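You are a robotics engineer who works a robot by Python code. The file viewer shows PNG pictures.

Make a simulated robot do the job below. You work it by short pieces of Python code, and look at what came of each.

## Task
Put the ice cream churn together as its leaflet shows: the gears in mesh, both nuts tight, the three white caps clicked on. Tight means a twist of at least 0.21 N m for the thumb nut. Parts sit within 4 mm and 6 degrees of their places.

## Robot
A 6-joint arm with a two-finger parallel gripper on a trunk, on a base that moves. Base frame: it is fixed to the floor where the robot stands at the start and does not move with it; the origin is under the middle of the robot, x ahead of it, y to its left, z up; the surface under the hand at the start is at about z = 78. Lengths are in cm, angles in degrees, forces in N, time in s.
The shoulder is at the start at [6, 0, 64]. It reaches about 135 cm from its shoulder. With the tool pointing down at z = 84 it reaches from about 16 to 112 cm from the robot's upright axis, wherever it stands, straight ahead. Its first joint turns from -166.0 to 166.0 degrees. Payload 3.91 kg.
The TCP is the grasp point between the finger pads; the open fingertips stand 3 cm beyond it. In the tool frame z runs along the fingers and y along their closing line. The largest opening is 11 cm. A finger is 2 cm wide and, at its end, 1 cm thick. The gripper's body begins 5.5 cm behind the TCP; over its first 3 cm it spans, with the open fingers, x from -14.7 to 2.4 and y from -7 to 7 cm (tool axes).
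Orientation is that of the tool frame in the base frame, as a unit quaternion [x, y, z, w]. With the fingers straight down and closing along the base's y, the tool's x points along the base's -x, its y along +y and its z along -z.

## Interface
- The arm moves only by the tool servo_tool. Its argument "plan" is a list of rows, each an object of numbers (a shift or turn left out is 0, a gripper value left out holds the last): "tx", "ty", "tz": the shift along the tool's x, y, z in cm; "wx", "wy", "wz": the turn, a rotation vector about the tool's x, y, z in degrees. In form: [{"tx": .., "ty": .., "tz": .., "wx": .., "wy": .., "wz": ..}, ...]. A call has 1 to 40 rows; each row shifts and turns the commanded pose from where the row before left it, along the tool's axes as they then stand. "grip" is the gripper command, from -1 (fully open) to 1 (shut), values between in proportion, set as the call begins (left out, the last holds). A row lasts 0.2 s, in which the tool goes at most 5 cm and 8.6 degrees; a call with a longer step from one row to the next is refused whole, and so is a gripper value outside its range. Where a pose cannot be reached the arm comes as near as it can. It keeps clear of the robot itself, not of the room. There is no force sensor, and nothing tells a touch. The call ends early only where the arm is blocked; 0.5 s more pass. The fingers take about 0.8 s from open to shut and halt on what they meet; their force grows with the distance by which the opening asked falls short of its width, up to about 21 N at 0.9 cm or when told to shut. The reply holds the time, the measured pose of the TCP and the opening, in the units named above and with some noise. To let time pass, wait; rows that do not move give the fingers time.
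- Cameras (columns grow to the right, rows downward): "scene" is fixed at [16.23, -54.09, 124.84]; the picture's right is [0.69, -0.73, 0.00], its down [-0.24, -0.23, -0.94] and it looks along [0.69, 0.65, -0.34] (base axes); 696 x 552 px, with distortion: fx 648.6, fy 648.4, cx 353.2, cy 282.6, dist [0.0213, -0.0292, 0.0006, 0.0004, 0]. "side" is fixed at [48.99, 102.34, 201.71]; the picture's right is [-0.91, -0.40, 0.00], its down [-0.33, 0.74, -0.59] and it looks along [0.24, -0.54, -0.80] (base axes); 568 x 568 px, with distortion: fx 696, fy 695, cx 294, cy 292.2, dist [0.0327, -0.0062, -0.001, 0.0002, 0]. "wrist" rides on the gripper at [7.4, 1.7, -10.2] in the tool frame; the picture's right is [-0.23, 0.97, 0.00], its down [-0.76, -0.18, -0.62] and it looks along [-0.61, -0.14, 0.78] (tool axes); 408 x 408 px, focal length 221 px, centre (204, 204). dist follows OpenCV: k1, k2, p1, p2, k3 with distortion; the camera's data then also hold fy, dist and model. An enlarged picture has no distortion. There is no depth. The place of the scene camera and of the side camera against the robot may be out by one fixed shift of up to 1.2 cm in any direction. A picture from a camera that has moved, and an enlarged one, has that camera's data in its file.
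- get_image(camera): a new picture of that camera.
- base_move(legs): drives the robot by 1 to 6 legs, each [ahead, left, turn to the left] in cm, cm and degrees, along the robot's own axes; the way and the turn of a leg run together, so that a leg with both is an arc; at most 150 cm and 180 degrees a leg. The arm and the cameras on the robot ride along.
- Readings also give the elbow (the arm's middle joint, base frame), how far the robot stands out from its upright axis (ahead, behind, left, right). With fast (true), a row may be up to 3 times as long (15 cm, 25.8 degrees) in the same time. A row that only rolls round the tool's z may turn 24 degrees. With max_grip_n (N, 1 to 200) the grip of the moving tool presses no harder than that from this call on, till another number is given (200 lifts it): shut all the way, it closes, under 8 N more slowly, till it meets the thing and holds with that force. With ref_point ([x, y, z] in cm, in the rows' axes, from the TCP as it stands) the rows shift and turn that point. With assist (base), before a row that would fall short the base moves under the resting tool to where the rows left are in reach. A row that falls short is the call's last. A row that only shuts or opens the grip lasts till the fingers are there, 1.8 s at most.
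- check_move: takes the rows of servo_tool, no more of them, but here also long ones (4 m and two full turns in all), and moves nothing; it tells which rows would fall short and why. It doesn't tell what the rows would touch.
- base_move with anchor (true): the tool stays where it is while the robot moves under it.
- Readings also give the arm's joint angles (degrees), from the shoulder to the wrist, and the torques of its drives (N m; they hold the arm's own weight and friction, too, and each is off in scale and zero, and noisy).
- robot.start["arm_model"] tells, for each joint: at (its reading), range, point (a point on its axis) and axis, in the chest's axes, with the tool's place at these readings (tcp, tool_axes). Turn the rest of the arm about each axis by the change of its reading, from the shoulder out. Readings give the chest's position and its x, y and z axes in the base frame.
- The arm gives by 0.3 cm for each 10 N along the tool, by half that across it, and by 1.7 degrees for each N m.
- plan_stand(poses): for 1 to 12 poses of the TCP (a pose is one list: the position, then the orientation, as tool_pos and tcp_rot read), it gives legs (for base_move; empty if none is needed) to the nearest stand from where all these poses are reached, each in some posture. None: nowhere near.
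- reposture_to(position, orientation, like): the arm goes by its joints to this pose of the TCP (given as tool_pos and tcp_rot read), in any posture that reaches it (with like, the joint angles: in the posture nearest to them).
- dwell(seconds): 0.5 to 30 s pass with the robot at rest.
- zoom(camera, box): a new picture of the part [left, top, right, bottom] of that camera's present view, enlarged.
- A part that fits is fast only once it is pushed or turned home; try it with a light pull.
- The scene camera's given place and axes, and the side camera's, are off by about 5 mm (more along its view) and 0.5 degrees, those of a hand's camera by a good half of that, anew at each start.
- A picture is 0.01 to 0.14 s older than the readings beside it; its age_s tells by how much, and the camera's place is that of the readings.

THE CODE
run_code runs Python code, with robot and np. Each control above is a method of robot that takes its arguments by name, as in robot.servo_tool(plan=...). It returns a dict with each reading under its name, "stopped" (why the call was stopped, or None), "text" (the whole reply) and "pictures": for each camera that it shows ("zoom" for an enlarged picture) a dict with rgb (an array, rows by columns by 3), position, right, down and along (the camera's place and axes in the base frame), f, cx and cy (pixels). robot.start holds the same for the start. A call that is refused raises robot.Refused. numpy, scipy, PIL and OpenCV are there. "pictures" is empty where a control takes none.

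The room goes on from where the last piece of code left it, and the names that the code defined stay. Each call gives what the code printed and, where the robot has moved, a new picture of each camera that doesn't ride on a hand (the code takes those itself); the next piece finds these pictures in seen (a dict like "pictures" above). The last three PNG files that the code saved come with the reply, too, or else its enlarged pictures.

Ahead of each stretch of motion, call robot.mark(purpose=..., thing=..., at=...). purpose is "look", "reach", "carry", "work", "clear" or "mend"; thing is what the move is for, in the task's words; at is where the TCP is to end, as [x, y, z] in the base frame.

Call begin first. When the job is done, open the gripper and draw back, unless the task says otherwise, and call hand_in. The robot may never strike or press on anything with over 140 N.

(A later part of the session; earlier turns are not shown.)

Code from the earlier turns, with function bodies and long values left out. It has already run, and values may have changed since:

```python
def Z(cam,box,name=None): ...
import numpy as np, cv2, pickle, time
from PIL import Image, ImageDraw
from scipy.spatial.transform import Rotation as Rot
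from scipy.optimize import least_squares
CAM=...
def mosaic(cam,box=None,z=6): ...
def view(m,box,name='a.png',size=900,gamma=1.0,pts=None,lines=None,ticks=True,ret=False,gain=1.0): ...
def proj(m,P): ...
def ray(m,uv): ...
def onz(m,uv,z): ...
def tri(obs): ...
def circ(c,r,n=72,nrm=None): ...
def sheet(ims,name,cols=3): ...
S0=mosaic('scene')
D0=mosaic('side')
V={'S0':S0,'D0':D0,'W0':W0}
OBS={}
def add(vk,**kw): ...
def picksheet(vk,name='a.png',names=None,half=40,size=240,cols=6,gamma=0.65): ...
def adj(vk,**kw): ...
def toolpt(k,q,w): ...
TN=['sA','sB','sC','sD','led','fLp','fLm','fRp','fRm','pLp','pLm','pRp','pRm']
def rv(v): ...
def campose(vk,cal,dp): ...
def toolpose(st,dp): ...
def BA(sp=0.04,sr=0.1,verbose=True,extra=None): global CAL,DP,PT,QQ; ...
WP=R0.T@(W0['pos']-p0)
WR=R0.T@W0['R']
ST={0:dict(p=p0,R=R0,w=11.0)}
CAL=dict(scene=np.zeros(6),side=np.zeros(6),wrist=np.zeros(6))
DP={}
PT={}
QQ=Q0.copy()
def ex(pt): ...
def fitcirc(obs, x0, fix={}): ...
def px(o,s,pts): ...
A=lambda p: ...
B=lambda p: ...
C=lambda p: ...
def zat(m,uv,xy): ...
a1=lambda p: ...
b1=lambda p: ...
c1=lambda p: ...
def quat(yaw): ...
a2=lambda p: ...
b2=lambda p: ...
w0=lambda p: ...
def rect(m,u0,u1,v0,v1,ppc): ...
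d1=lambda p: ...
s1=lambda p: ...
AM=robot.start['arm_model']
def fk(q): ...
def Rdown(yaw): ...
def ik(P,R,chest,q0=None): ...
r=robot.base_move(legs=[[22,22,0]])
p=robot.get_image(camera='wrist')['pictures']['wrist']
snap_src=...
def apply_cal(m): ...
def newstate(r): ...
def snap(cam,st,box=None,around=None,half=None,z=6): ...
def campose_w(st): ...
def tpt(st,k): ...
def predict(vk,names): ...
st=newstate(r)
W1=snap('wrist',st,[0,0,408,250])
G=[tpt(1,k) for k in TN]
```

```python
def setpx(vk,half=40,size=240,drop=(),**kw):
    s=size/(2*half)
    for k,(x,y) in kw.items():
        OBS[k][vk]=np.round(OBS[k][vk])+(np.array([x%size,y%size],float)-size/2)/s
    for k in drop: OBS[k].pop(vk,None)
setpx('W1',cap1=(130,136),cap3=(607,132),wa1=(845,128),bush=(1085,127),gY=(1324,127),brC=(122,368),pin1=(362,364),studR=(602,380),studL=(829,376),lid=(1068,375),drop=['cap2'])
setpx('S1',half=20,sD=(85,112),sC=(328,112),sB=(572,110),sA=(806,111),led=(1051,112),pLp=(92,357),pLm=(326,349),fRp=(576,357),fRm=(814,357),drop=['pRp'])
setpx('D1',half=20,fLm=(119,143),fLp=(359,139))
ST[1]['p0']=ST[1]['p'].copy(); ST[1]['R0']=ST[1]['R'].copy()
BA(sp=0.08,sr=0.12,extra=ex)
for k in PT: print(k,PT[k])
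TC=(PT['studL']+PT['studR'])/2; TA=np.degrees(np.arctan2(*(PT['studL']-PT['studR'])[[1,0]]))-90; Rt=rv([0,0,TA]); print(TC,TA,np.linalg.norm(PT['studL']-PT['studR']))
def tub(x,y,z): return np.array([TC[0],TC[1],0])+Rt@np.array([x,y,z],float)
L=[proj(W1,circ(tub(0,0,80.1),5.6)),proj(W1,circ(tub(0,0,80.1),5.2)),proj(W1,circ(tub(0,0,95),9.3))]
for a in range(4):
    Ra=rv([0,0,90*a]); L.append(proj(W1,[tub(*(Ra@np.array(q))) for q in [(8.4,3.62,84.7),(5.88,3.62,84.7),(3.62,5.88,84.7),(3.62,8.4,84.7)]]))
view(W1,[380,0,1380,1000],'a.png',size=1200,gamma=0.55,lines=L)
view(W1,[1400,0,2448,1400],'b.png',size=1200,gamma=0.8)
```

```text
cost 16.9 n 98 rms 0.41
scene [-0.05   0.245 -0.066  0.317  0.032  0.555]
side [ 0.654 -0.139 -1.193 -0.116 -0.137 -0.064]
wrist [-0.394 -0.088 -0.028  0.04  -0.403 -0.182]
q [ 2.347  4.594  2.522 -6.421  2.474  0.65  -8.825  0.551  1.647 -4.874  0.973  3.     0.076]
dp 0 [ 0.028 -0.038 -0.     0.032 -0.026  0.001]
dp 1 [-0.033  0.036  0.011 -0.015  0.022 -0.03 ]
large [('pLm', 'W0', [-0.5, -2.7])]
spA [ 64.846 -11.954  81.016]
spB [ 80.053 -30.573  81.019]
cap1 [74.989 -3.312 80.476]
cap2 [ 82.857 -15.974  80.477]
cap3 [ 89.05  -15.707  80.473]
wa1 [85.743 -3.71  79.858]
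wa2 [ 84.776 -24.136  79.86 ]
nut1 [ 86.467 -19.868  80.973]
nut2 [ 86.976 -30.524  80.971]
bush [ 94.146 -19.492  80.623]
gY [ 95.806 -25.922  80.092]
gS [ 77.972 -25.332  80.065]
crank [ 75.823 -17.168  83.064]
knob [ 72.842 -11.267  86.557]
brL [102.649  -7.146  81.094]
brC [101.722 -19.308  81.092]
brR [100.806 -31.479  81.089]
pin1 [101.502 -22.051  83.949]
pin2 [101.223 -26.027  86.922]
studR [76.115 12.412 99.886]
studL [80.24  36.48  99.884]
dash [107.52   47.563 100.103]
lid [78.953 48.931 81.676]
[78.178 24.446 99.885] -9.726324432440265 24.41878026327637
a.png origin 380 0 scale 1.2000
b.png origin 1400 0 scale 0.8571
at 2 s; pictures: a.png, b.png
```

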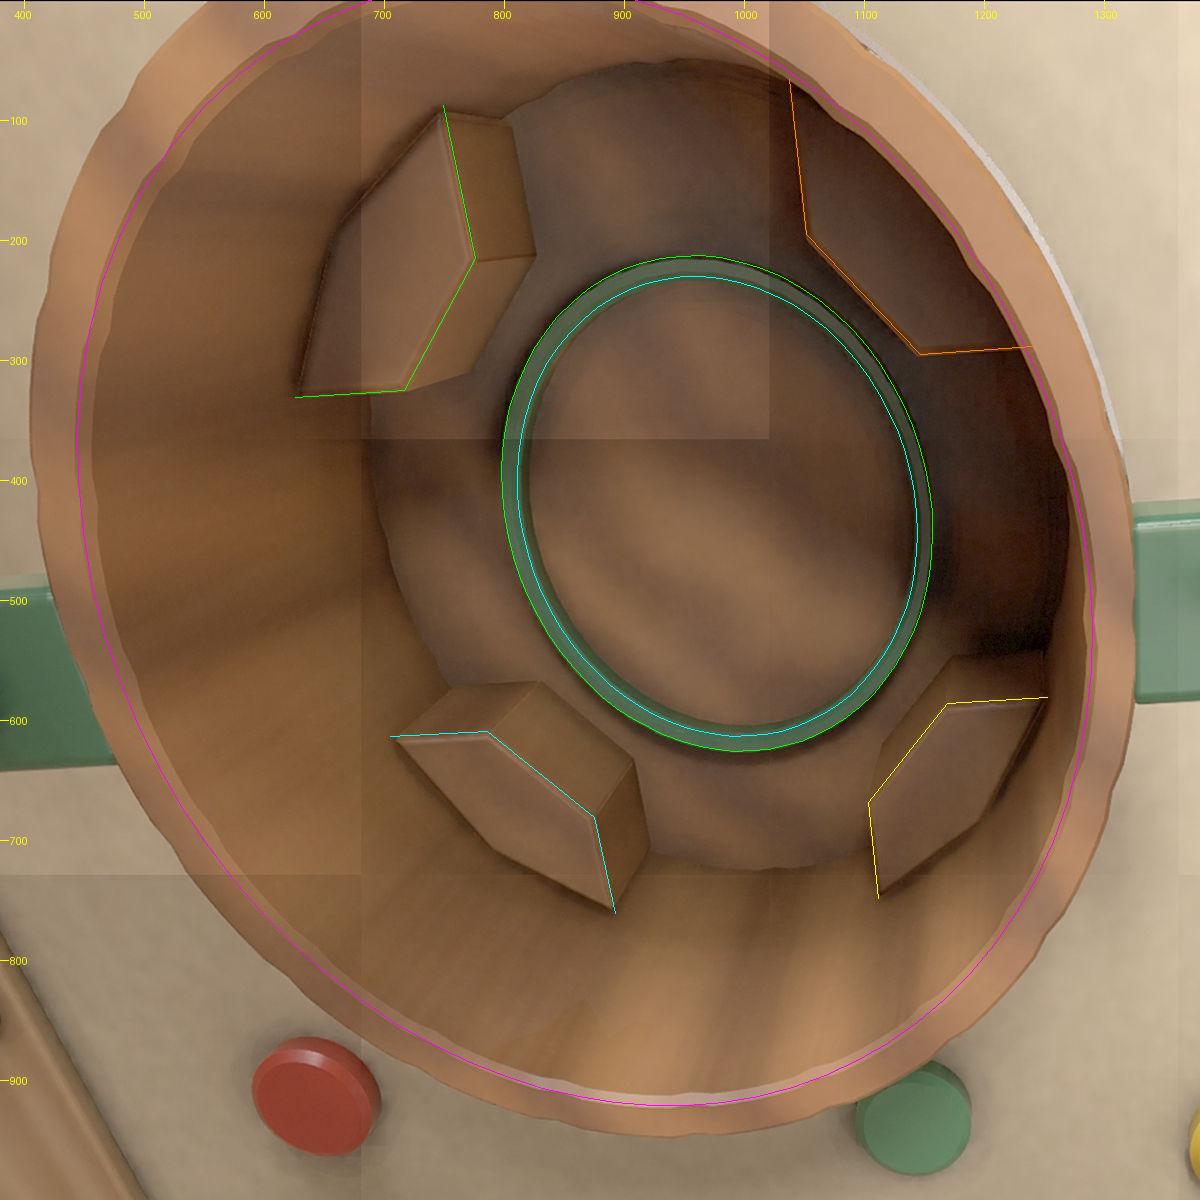

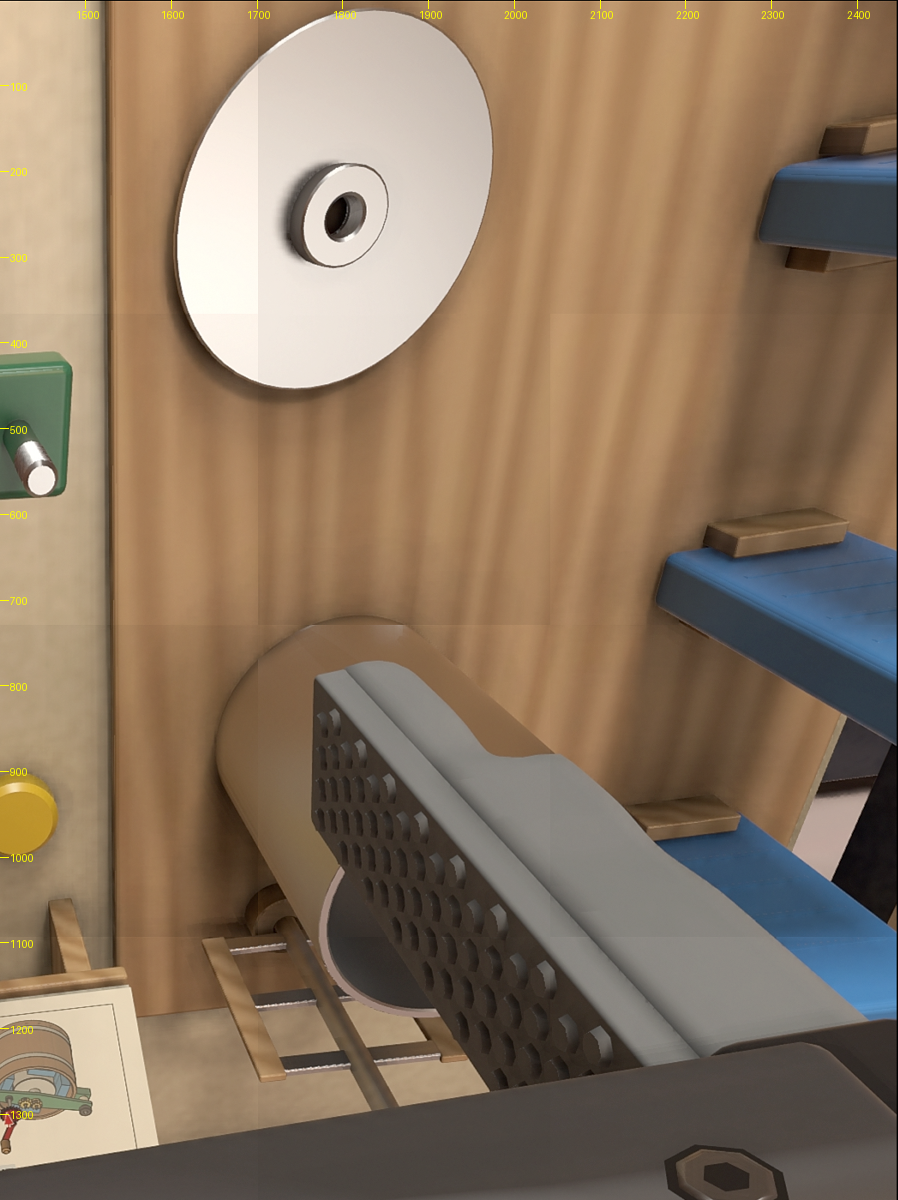

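```python
mv_src=r'''
def Rof(w): return rv([w[4],w[5],0])@Rdown(w[3])
def gval(w): return float(np.clip(1-2*w/11.,-1,1))
def W6(w,prev):
    w=[float(v) for v in w]
    return np.array(w+list(prev[len(w):]))
def build(wps,v=4.0,wmax=8.0,blend=3.0,acc=1.2):
    """wps: (x,y,z[,yaw[,tiltx,tilty]]) or (wp,speed); returns the poses row by row"""
    P=[CW.copy()]; sp=[]
    for w in wps:
        s=v
        if len(w)==2: w,s=w
        P.append(W6(w,P[-1])); sp.append(s)
    K=np.array([1,1,1,v/wmax,v/wmax,v/wmax])
    def ln(d): return max(np.linalg.norm(d[:3]),np.linalg.norm(d[3:]*K[3:]),1e-9)
    pts=[P[0]]; vs=[]
    def line(a,b,s):
        n=max(2,int(ln(b-a)/0.05))
        for i in range(1,n+1): pts.append(a+(b-a)*i/n); vs.append(s)
    cur=P[0]
    bl=blend if hasattr(blend,'__len__') else [blend]*len(P)
    for i in range(1,len(P)):
        if i<len(P)-1:
            l0,l1=ln(P[i]-P[i-1]),ln(P[i+1]-P[i]); b=min(bl[i-1],l0*0.5,l1*0.5)
            a=P[i]+(P[i-1]-P[i])*b/l0; c=P[i]+(P[i+1]-P[i])*b/l1
            line(cur,a,sp[i-1]); n=max(2,int(2*b/0.05))
            for j in range(1,n+1):
                t=j/n; pts.append((1-t)**2*a+2*t*(1-t)*P[i]+t*t*c); vs.append((1-t)*sp[i-1]+t*sp[i])
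            cur=c
        else: line(cur,P[i],sp[i-1])
    pts=np.array(pts); ds=np.array([ln(d) for d in np.diff(pts,axis=0)])
    vv=np.r_[0.0,np.minimum(vs[:-1],vs[1:]),0.0]
    for i in range(1,len(vv)): vv[i]=min(vv[i],np.sqrt(vv[i-1]**2+2*acc*ds[i-1]))
    for i in range(len(vv)-2,-1,-1): vv[i]=min(vv[i],np.sqrt(vv[i+1]**2+2*acc*ds[i]))
    T=np.r_[0,np.cumsum(ds/np.maximum((vv[1:]+vv[:-1])/2,1e-6))]
    n=max(1,int(np.ceil(T[-1]-1e-6))); tt=np.linspace(0,T[-1],n+1)
    return np.stack([np.interp(tt,T,pts[:,k]) for k in range(6)],1)
def torows(Q):
    rows=[]
    for a,b in zip(Q[:-1],Q[1:]):
        Ra,Rb=Rof(a),Rof(b); t=Ra.T@(b[:3]-a[:3]); w=Rot.from_matrix(Ra.T@Rb).as_rotvec(degrees=True)
        rows.append({k:round(float(x),4) for k,x in zip(('tx','ty','tz','wx','wy','wz'),np.r_[t,w])})
    return rows
def pose6(p,R,near):
    yaw=np.degrees(np.arctan2(-R[1,0],-R[0,0])); yaw+=360*round((near-yaw)/360)
    t=Rot.from_matrix(R@Rdown(yaw).T).as_rotvec(degrees=True)
    return np.r_[p,yaw+t[2],t[:2]]
def report(r):
    global LAST,CS
    LAST=r; CS=newstate(r); ST[CS]['cmd']=CW.copy()
    m=pose6(ST[CS]['p'],ST[CS]['R'],CW[3])
    print('st',CS,'t',r['time'],'cmd',CW[:4].round(2),'read-cmd',(m-CW).round(2),'w',r['width'],'stopped',r['stopped'])
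    print('   q',r['joint angles'],'tau',r['joint torques'])
    extra=[l for l in r['text'].split('\n') if not any(l.startswith(k) for k in ('time','tool_pos','tcp_rot','width','joint','elbow','robot x','stands','chest'))]
    if extra: print('   ',extra)
    return CS
def run(Q,grip=None,hold=0,pre=0,**kw):
    global CW
    rows=[{'tx':0.0}]*pre+torows(Q)+[{'tx':0.0}]*hold
    assert len(rows)<=40,len(rows)
    if grip is not None: kw['grip']=grip
    r=robot.servo_tool(plan=rows,**kw); CW=Q[-1].copy(); report(r); return r
def go(wps,grip=None,hold=0,pre=0,v=4.0,wmax=8.0,blend=3.0,acc=1.2,**kw):
    return run(build(wps,v,wmax,blend,acc),grip,hold,pre,**kw)
def grip(g,**kw):
    r=robot.servo_tool(plan=[{'tx':0.0}],grip=g,**kw); report(r); return r
def wshot(name='c.png',box=None):
    p=robot.get_image(camera='wrist')['pictures']['wrist']; Image.fromarray(p['rgb']).resize((816,816),Image.LANCZOS).save(name)
'''
open('mv.py','w').write(mv_src); exec(mv_src)
CW=pose6(*toolpose(1,DP),0); CW[4:]=0; print(CW)
CANP=fitcirc([(D0,C([(535,263),(263,495),(765,450),(495,684),(660,630),(350,325)])),(S0,B([(445,204),(293,245),(587,230),(430,271)]))],(99,48,93,4.8))[0]; print(CANP)
Q=build([(CANP[0]-1,CANP[1]-1,106,33),(CANP[0],CANP[1],99,35)],blend=6); print(Q)
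print(robot.check_move(plan=torows(Q))['text'])
r=run(Q,grip=-1)
Wn=snap('wrist',CS,[0,0,408,250]); print(pose6(ST[CS]['pc'],ST[CS]['Rc'],CW[3])-CW)
view(Wn,[0,0,2448,1500],'a.png',size=1224,gamma=0.7,lines=[proj(Wn,circ(CANP[:3],CANP[3]))])
```

```text
[ 80.447  32.346 117.861   0.314   0.      0.   ]
[98.26  49.74  94.05   5.017]
[[ 80.447  32.346 117.861   0.314   0.      0.   ]
 [ 80.804  32.695 117.609   1.008   0.      0.   ]
 [ 81.874  33.739 116.853   3.09    0.      0.   ]
 [ 83.659  35.479 115.594   6.559   0.      0.   ]
 [ 86.052  37.811 113.907  11.21    0.      0.   ]
 [ 88.518  40.216 112.167  16.005   0.      0.   ]
 [ 90.984  42.621 110.427  20.8     0.      0.   ]
 [ 93.451  45.026 108.687  25.594   0.      0.   ]
 [ 95.871  47.386 106.837  30.3     0.      0.   ]
 [ 97.469  48.951 103.895  33.424   0.      0.   ]
 [ 97.947  49.427 101.19   34.374   0.      0.   ]
 [ 98.182  49.661  99.548  34.844   0.      0.   ]
 [ 98.26   49.74   99.     35.      0.      0.   ]]
every row is in reach
st 2 t 5.1 cmd [98.26 49.74 99.   35.  ] read-cmd [-0.08  0.11 -0.13 -0.09 -0.22 -0.07] w 11.0 stopped None
   q [-21.8, 15.4, 0.0, 79.5, -0.2, 84.9, -12.9] tau [-0.02, -41.24, 0.32, -21.58, -0.12, -0.1, 0.36]
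[-0.121  0.26  -0.276 -0.016 -0.23   0.035]
a.png origin 0 0 scale 0.5000
at 5 s; pictures: scene, side, a.png
```

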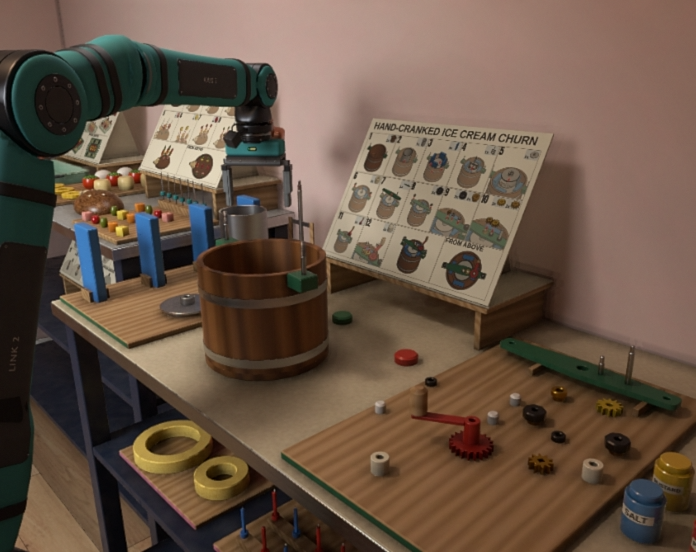

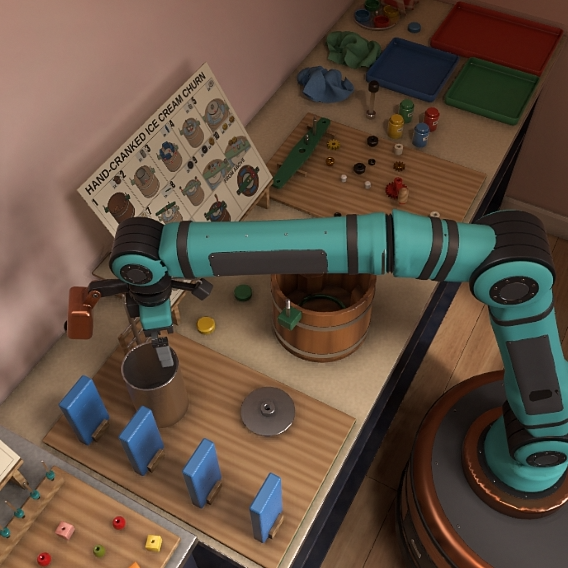

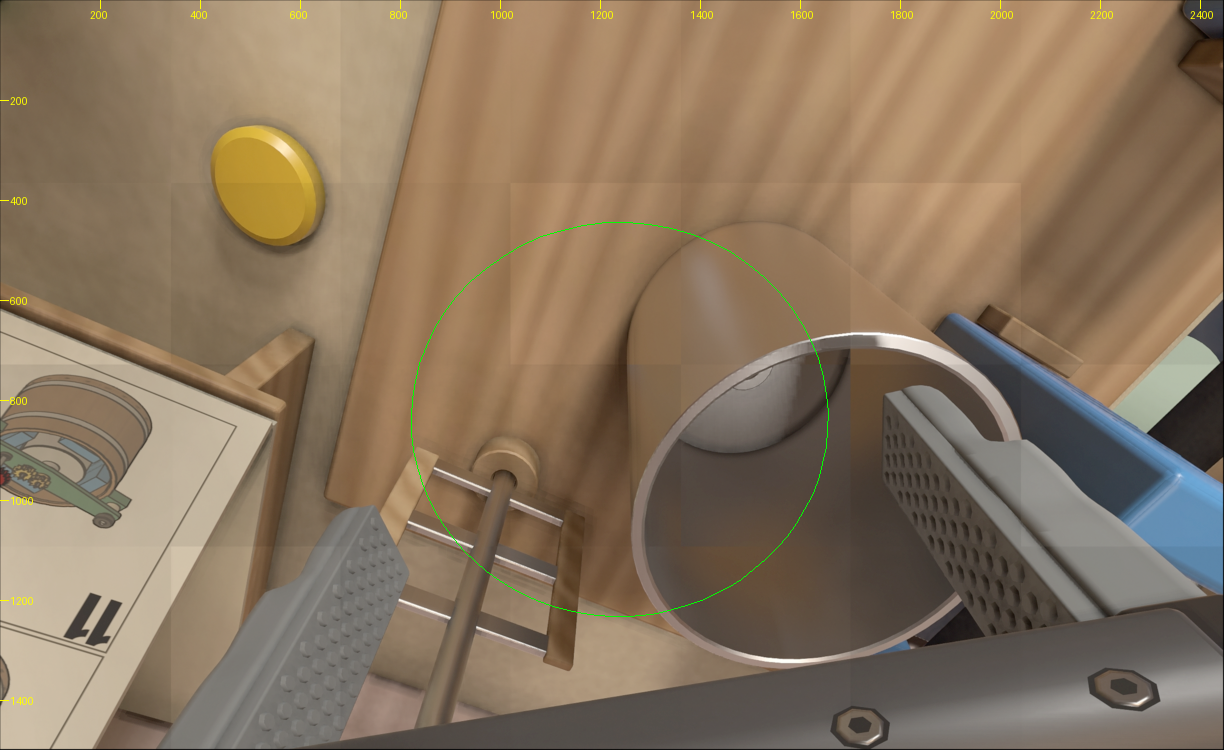

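```python
D2=snap('side',CS,[30,270,360,568]); S2=snap('scene',CS,[60,90,340,390])
def diffimg(cam):
    a=robot.start['pictures'][cam]['rgb'].astype(float); b=robot.get_image(camera=cam)['pictures'][cam]['rgb'].astype(float)
    b*=np.median(a,axis=(0,1))/np.median(b,axis=(0,1))
    return Image.fromarray(np.clip(np.abs(cv2.GaussianBlur(a-b,(0,0),1))*4,0,255).astype(np.uint8))
sheet([diffimg('scene'),diffimg('side')],'c.png',2)
view(D2,[330,1650,1330,2750],'a.png',size=1100,gamma=0.7,ticks=2)
view(S2,[1150,700,1950,1500],'b.png',size=1200,gamma=0.7,ticks=2)
```

```text
a.png origin 330 1650 scale 1.0000
b.png origin 1150 700 scale 1.5000
at 5 s; pictures: c.png, a.png, b.png
```

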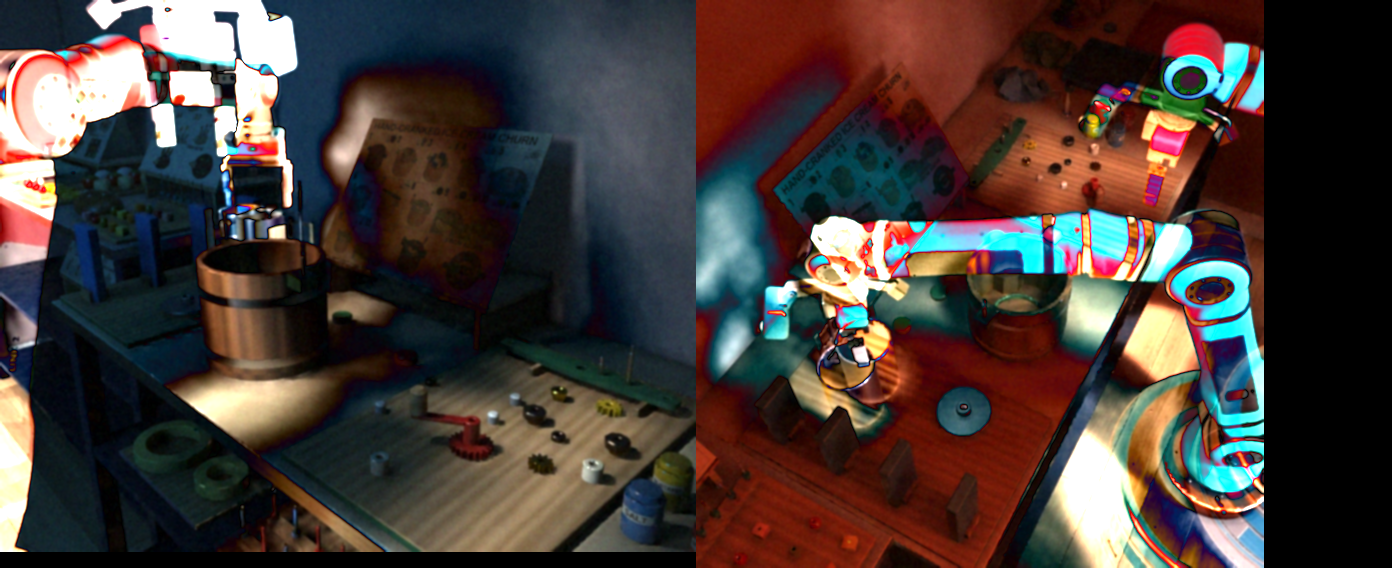

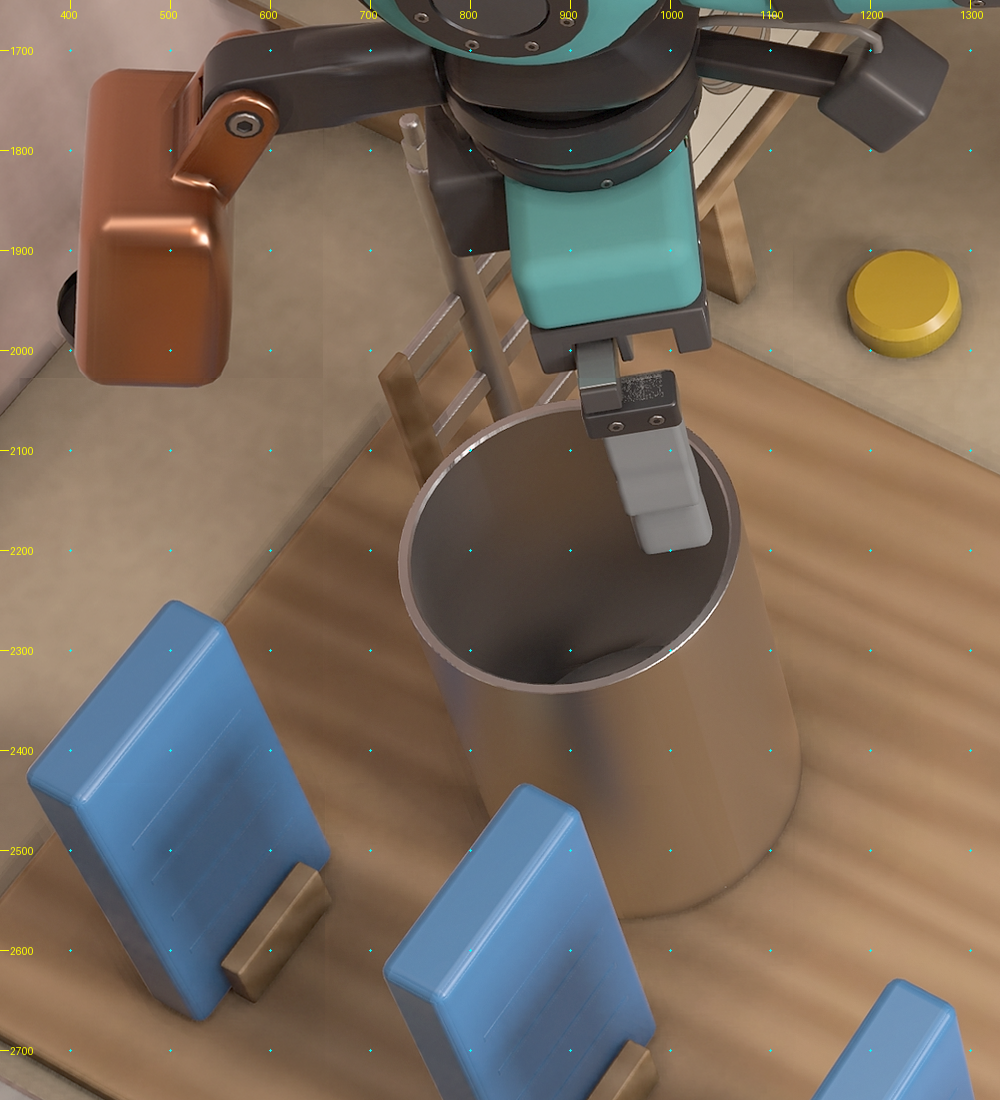

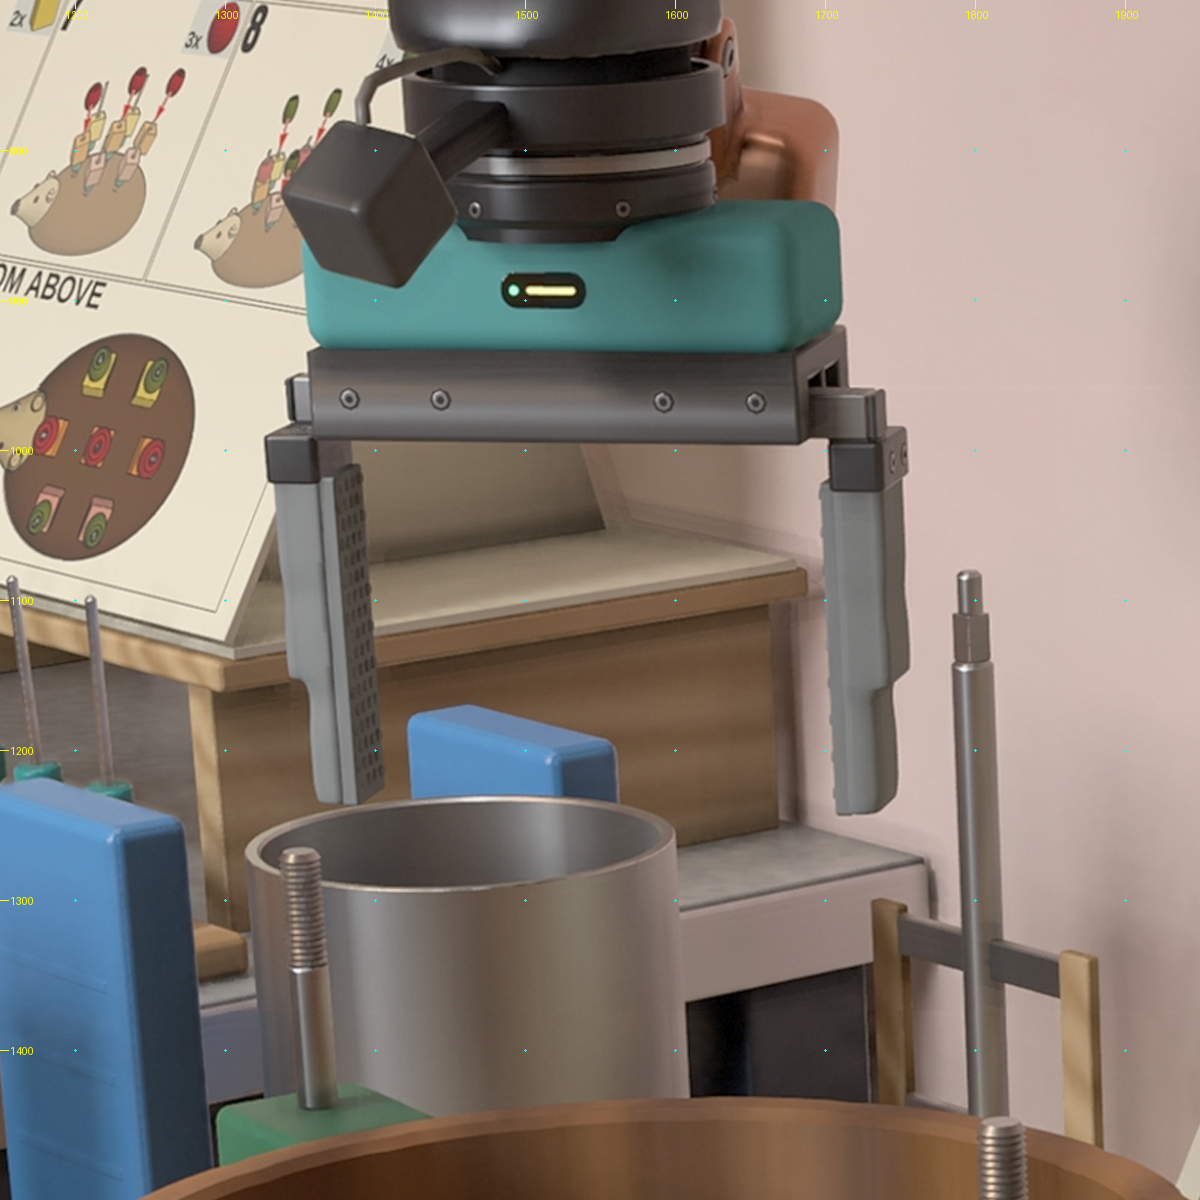

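```python
auto_src=r'''
from scipy.ndimage import map_coordinates
def samp(img,uv):
    return map_coordinates(img,[uv[...,1]-0.5,uv[...,0]-0.5],order=1,mode='nearest')
def findscrews(vk,R=14,thr=0.55,verbose=True):
    m=V[vk]; st=m['st']; p,Rr=toolpose(st,DP); out={}; maps={}
    for k in ['sA','sB','sC','sD','fLp','fLm','fRp','fRm']:
        X=tpt(st,k); n=Rr@np.array({'s':(1,0,0),'L':(0,1,0),'R':(0,-1,0)}[k[0] if k[0]=='s' else k[1]],float)
        d=m['pos']-X; d/=np.linalg.norm(d)
        if d@n<0.3: continue
        e1=Rr[:,2]; e2=np.cross(n,e1); g=np.arange(-0.32,0.321,0.02); a,b=np.meshgrid(g,g); rr=np.hypot(a,b); ms=rr<0.3
        T=np.where(rr<0.095,-1.0,np.where(rr<0.215,0.8,np.where(rr<0.26,-0.8,-0.3))); T=cv2.GaussianBlur(T,(0,0),1.0)[ms]; T-=T.mean(); T/=np.linalg.norm(T)
        uv=proj(m,X+a[ms][:,None]*e1+b[ms][:,None]*e2); c=proj(m,X); x0,y0=int(c[0])-60,int(c[1])-60
        if x0<0 or y0<0 or x0+120>m['rgb'].shape[1] or y0+120>m['rgb'].shape[0]: continue
        im=np.log(m['rgb'][y0:y0+120,x0:x0+120].astype(float).mean(2)+8)
        sh=np.arange(-R,R+.01,0.5); sx,sy=np.meshgrid(sh,sh); S=np.stack([sx,sy],-1)
        v=samp(im,uv[None,None]-[x0,y0]+S[:,:,None,:]); v-=v.mean(-1,keepdims=True); sc=(v@T)/(np.linalg.norm(v,axis=-1)+0.3)
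        i,j=np.unravel_index(np.argmax(sc),sc.shape)
        if sc[i,j]>thr and 0<i<len(sh)-1 and 0<j<len(sh)-1:
            dx=0.25*(sc[i,j+1]-sc[i,j-1])/(2*sc[i,j]-sc[i,j+1]-sc[i,j-1]); dy=0.25*(sc[i+1,j]-sc[i-1,j])/(2*sc[i,j]-sc[i+1,j]-sc[i-1,j])
            out[k]=(c+S[i,j]+[dx,dy],S[i,j]+[dx,dy],sc[i,j])
    if verbose: print(vk,{k:(v[1].round(1).tolist(),round(float(v[2]),2)) for k,v in out.items()})
    return {k:v[0] for k,v in out.items()}
'''
open('auto.py','w').write(auto_src); exec(auto_src)
for vk in ['S0','D0','S1','D1','S2','D2']:
    o=findscrews(vk,thr=0.3); print('   vs manual',{k:(v-OBS[k][vk]).round(1).tolist() for k,v in o.items() if vk in OBS.get(k,{})})
```

```text
S0 {'sA': ([-0.4, -0.9], 0.41), 'sB': ([-0.3, -0.7], 0.43), 'sC': ([-0.3, -0.3], 0.63), 'sD': ([-0.3, -0.4], 0.6), 'fRp': ([-0.4, 0.1], 0.85), 'fRm': ([-0.2, 0.2], 0.86)}
   vs manual {'sA': [-0.6, -0.9], 'sB': [-0.6, -0.6], 'sC': [-0.8, -0.6], 'sD': [-0.1, -0.5], 'fRp': [-0.3, 0.3], 'fRm': [0.3, 0.4]}
D0 {'fLp': ([0.6, 0.0], 0.79), 'fLm': ([0.6, -0.1], 0.78)}
   vs manual {'fLp': [0.1, 0.0], 'fLm': [0.7, 0.1]}
S1 {'sA': ([-0.4, -0.9], 0.49), 'sB': ([-0.3, -1.0], 0.45), 'sC': ([-0.2, -0.5], 0.49), 'sD': ([-0.3, -0.4], 0.64), 'fRp': ([-0.2, 0.1], 0.82), 'fRm': ([0.0, 0.0], 0.87)}
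   vs manual {'sA': [-0.0, -0.8], 'sB': [-0.1, -0.9], 'sC': [0.0, -0.3], 'sD': [-0.1, -0.4], 'fRp': [-0.6, -0.2], 'fRm': [-0.3, -0.2]}
D1 {'fLp': ([0.5, -0.8], 0.68), 'fLm': ([0.6, -0.9], 0.69)}
   vs manual {'fLp': [0.7, -1.0], 'fLm': [0.6, -0.9]}
S2 {'sA': ([1.0, -0.8], 0.32), 'sB': ([1.2, -0.9], 0.31), 'sC': ([1.0, -0.8], 0.44), 'sD': ([1.1, -0.7], 0.45)}
   vs manual {}
D2 {'fLp': ([-5.4, 0.4], 0.69), 'fLm': ([-5.4, 0.4], 0.67)}
   vs manual {}
at 5 s; pictures: none, as the robot has not moved
```

```python
def addscrews(vk,thr=0.3,**kw):
    o=findscrews(vk,thr=thr,**kw)
    for k,v in o.items(): OBS.setdefault(k,{})[vk]=v
addscrews('S2'); addscrews('D2')
BA(sp=0.08,sr=0.12,extra=ex)
W2=V['W2']
so=px((1150,700),1.5,[(480,796),(246,853),(676,835),(430,892),(600,873)]); do=px((330,1650),1,[(399,565),(741,520),(545,693),(680,640),(450,455)])
wo=px((0,0),.5,[(632,530),(860,333),(790,668),(700,400),(690,636),(960,358),(880,650)])
c_sd=fitcirc([(D2,do),(S2,so)],(98,55,94,5)); print(c_sd)
print(fitcirc([(W2,wo)],(98,55,94,5),{2:94.0}),fitcirc([(W2,wo)],(98,55,94,5),{3:5.0}))
CANP=fitcirc([(D2,do),(S2,so),(W2,wo)],(98,55,94,5))[0]; print(CANP)
print('actual-cmd',pose6(*toolpose(2,DP),35)-CW)
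view(W2,[1200,400,2100,1400],'a.png',size=1000,gamma=0.7,lines=[proj(W2,circ(CANP[:3],CANP[3])),proj(W2,circ([*CANP[:2],79.1],CANP[3]))])
view(W2,[760,820,1260,1480],'b.png',size=1000,gamma=0.7,pts=proj(W2,[[*PT['dash'][:2],z] for z in (79,80,81,85,90)]))
```

```text
S2 {'sA': ([1.0, -0.8], 0.32), 'sB': ([1.2, -0.9], 0.31), 'sC': ([1.0, -0.8], 0.44), 'sD': ([1.1, -0.7], 0.45)}
D2 {'fLp': ([-5.4, 0.4], 0.69), 'fLm': ([-5.4, 0.4], 0.67)}
cost 17.4 n 104 rms 0.39
scene [ 0.038  0.352 -0.068  0.301  0.019  0.555]
side [ 0.678 -0.282 -1.354 -0.115 -0.126 -0.091]
wrist [-0.404 -0.09  -0.009  0.048 -0.407 -0.187]
q [ 2.345  4.588  2.518 -6.406  2.471  0.649 -8.807  0.55   1.632 -4.862  0.973  2.999  0.068]
dp 0 [ 0.03  -0.033 -0.005  0.028 -0.02   0.011]
dp 1 [-0.072  0.011 -0.003 -0.021  0.031 -0.018]
dp 2 [ 0.031  0.021  0.019  0.005  0.009 -0.017]
large []
(array([98.287, 55.435, 94.069,  4.965]), np.float64(3.3))
(array([98.237, 55.524, 94.   ,  4.974]), np.float64(3.21)) (array([98.272, 55.569, 93.919,  5.   ]), np.float64(3.21))
[98.219 55.473 94.074  4.952]
actual-cmd [-0.05   0.132 -0.111 -0.104 -0.214 -0.06 ]
a.png origin 1200 400 scale 1.0000
b.png origin 760 820 scale 1.5152
at 5 s; pictures: a.png, b.png
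```

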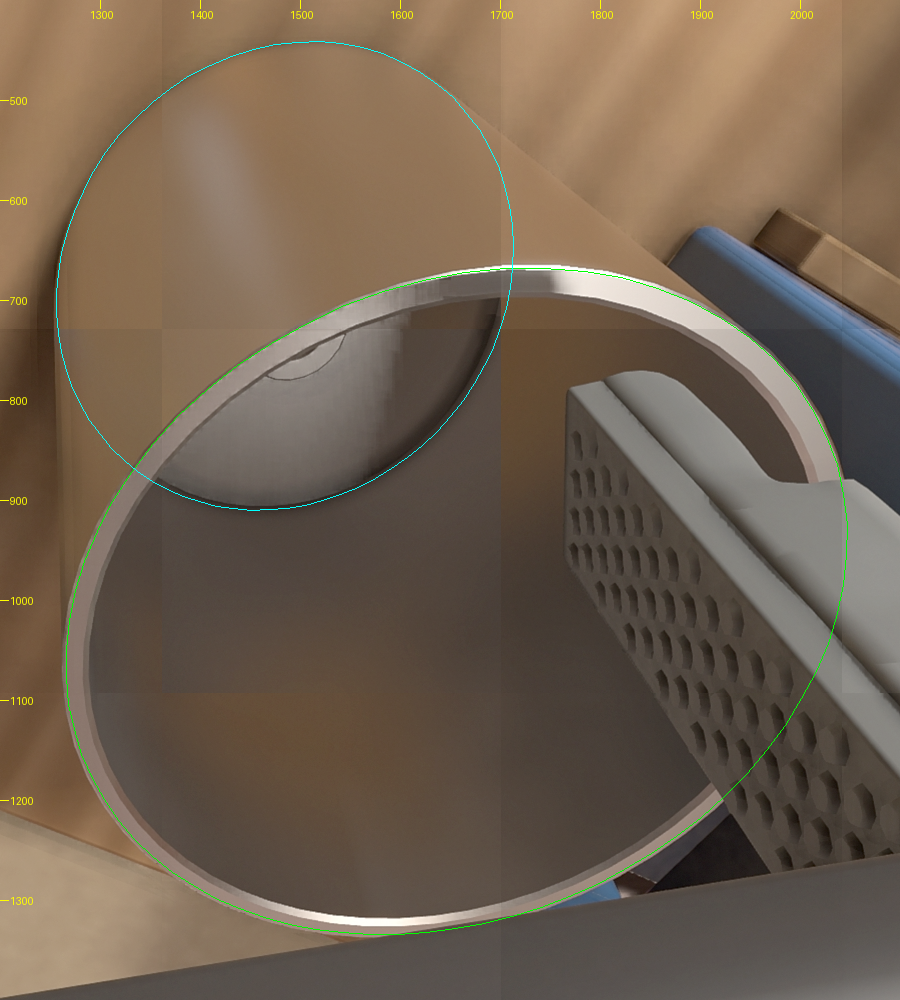

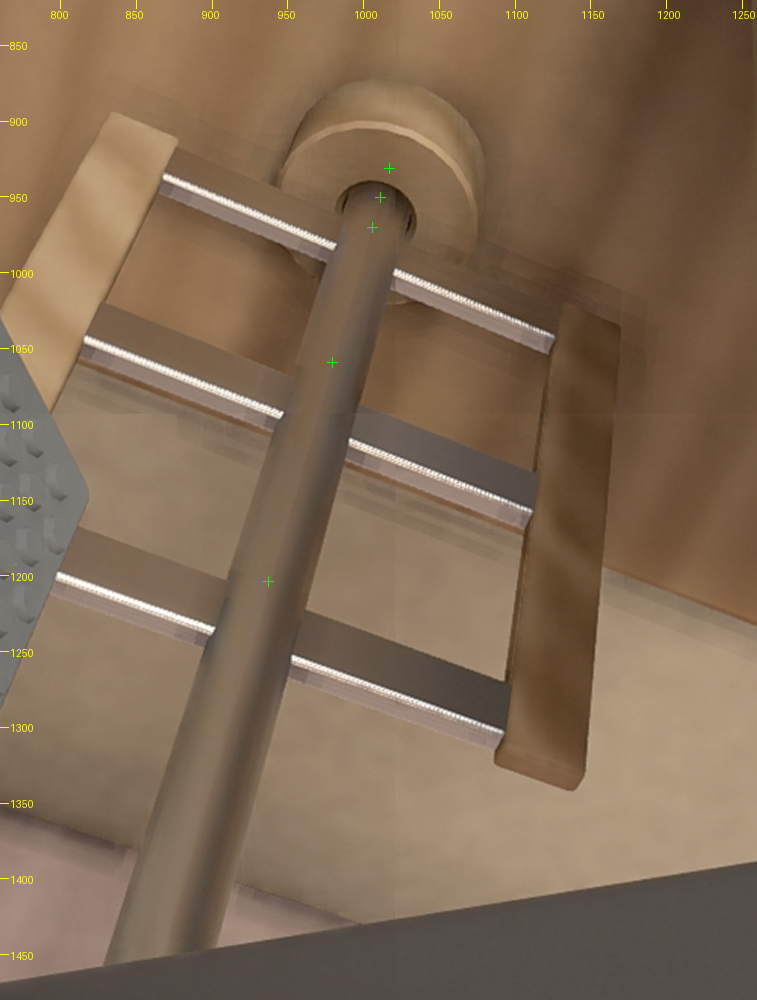

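```python
robot.mark(purpose='reach',thing='can',at=[98.24,55.5,93.6])
go([(98.29,55.37,99.0,35),((98.29,55.37,93.7,35),2.0)],blend=1.5,grip=-1)
wshot('a.png')
```

```text
st 3 t 7.6 cmd [98.29 55.37 93.7  35.  ] read-cmd [-0.07 -0.12  0.05  0.06 -0.22 -0.07] w 11.0 stopped None
   q [-25.6, 17.9, 0.0, 81.5, -0.2, 80.4, -9.2] tau [0.1, -43.79, 0.2, -21.14, -0.11, 0.14, -0.01]
at 8 s; pictures: scene, side, a.png
```

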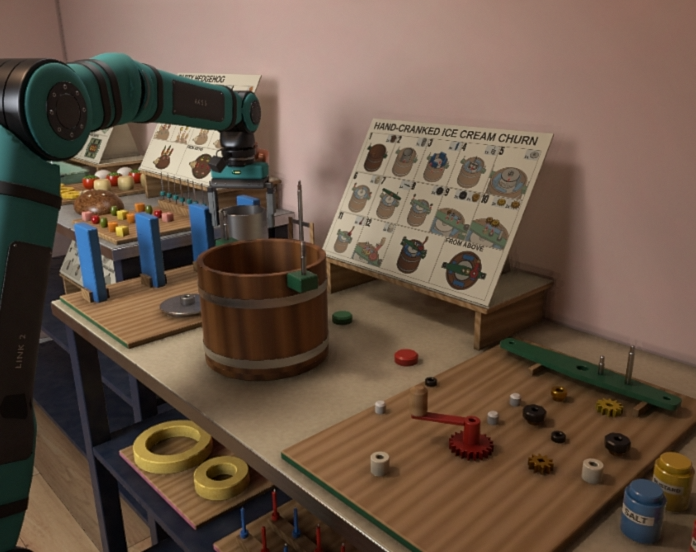

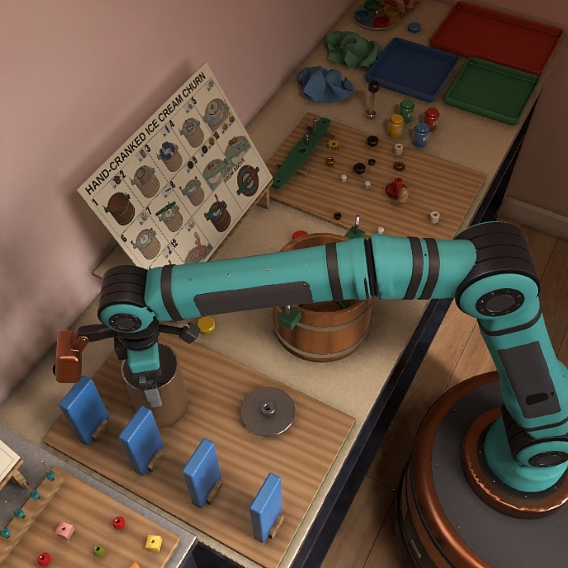

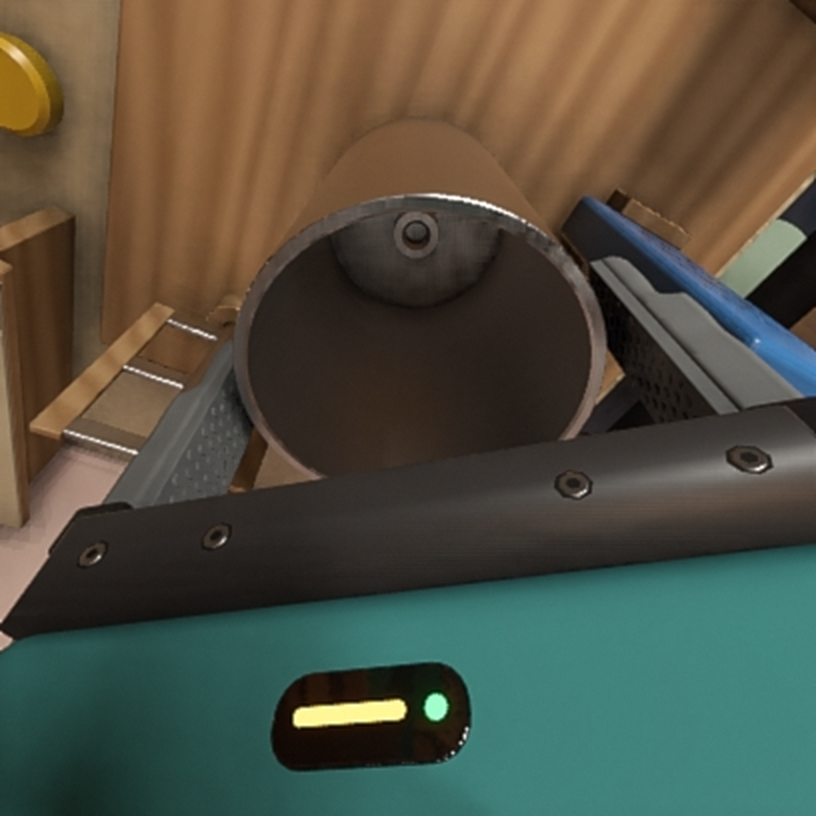

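```python
r=grip(1)
assert 9.4<r['width']<10.2
robot.mark(purpose='carry',thing='can',at=[78.18,24.45,93.8])
Q=build([(98.29,55.37,117,33),(TC[0],TC[1],117,0),((TC[0],TC[1],96.6,0),3.0)],blend=[5,4.5]); print(len(Q))
print(robot.check_move(plan=torows(Q))['text'])
r=run(Q)
def look(st=None,wbox=[0,0,408,250],fixed=True,extra=[]):
    st=st or CS
    out=[snap('wrist',st,wbox)] if wbox else []
    if wbox: print('wrist-cmd',(pose6(ST[st]['pc'],ST[st]['Rc'],CW[3])-ST[st]['cmd']).round(2))
    if fixed:
        G=[tpt(st,k) for k in TN]+list(extra)
        for c in ('scene','side'):
            m=snap(c,st,around=G); addscrews(m['key']); out.append(m)
    return out
Wn,Sn,Dn=look(extra=[PT['studL'],PT['studR'],tub(0,0,88)])
view(Wn,[0,0,2448,1500],'a.png',size=1224,gamma=0.6,lines=[proj(Wn,circ(tub(0,0,80.1),5.6)),proj(Wn,circ(tub(0,0,95),9.3))])
def vat(m,X,half,name,**kw):
    c=proj(m,X); return view(m,[c[0]-half,c[1]-half,c[0]+half,c[1]+half],name,**kw)
vat(Sn,tub(0,0,99),450,'b.png',size=900,gamma=0.7); vat(Dn,tub(0,0,97),450,'c.png',size=900,gamma=0.7)
```

```text
st 4 t 8.7 cmd [98.29 55.37 93.7  35.  ] read-cmd [-0.02 -0.1   0.02  0.02 -0.29  0.15] w 10.01 stopped None
   q [-25.5, 18.0, 0.0, 81.3, -0.2, 80.7, -9.2] tau [0.67, -46.43, 0.5, -21.88, 0.01, -0.09, 0.0]
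25
every row is in reach
st 5 t 14.4 cmd [78.18 24.45 96.6   0.  ] read-cmd [-0.16 -0.14  0.06  0.23 -0.23  0.11] w 10.01 stopped None
   q [-2.9, -9.2, 0.0, 110.1, -0.2, 79.1, 3.1] tau [-0.33, -17.6, 0.41, -22.99, -0.02, -0.17, 0.08]
wrist-cmd [-0.15  0.06  0.09  0.14 -0.11  0.23]
S5 {'sA': ([-0.2, -2.0], 0.36), 'sB': ([-0.1, -2.0], 0.39), 'sC': ([-0.3, -2.2], 0.39), 'sD': ([-0.2, -1.5], 0.53), 'fRp': ([-0.2, -1.1], 0.86), 'fRm': ([-0.1, -1.1], 0.87)}
D5 {'fLp': ([-0.5, -1.0], 0.66), 'fLm': ([-0.5, -0.9], 0.65)}
a.png origin 0 0 scale 0.5000
b.png origin 1115 933 scale 1.0000
c.png origin 1491 1142 scale 1.0000
at 14 s; pictures: scene, side, a.png, b.png, c.png
```

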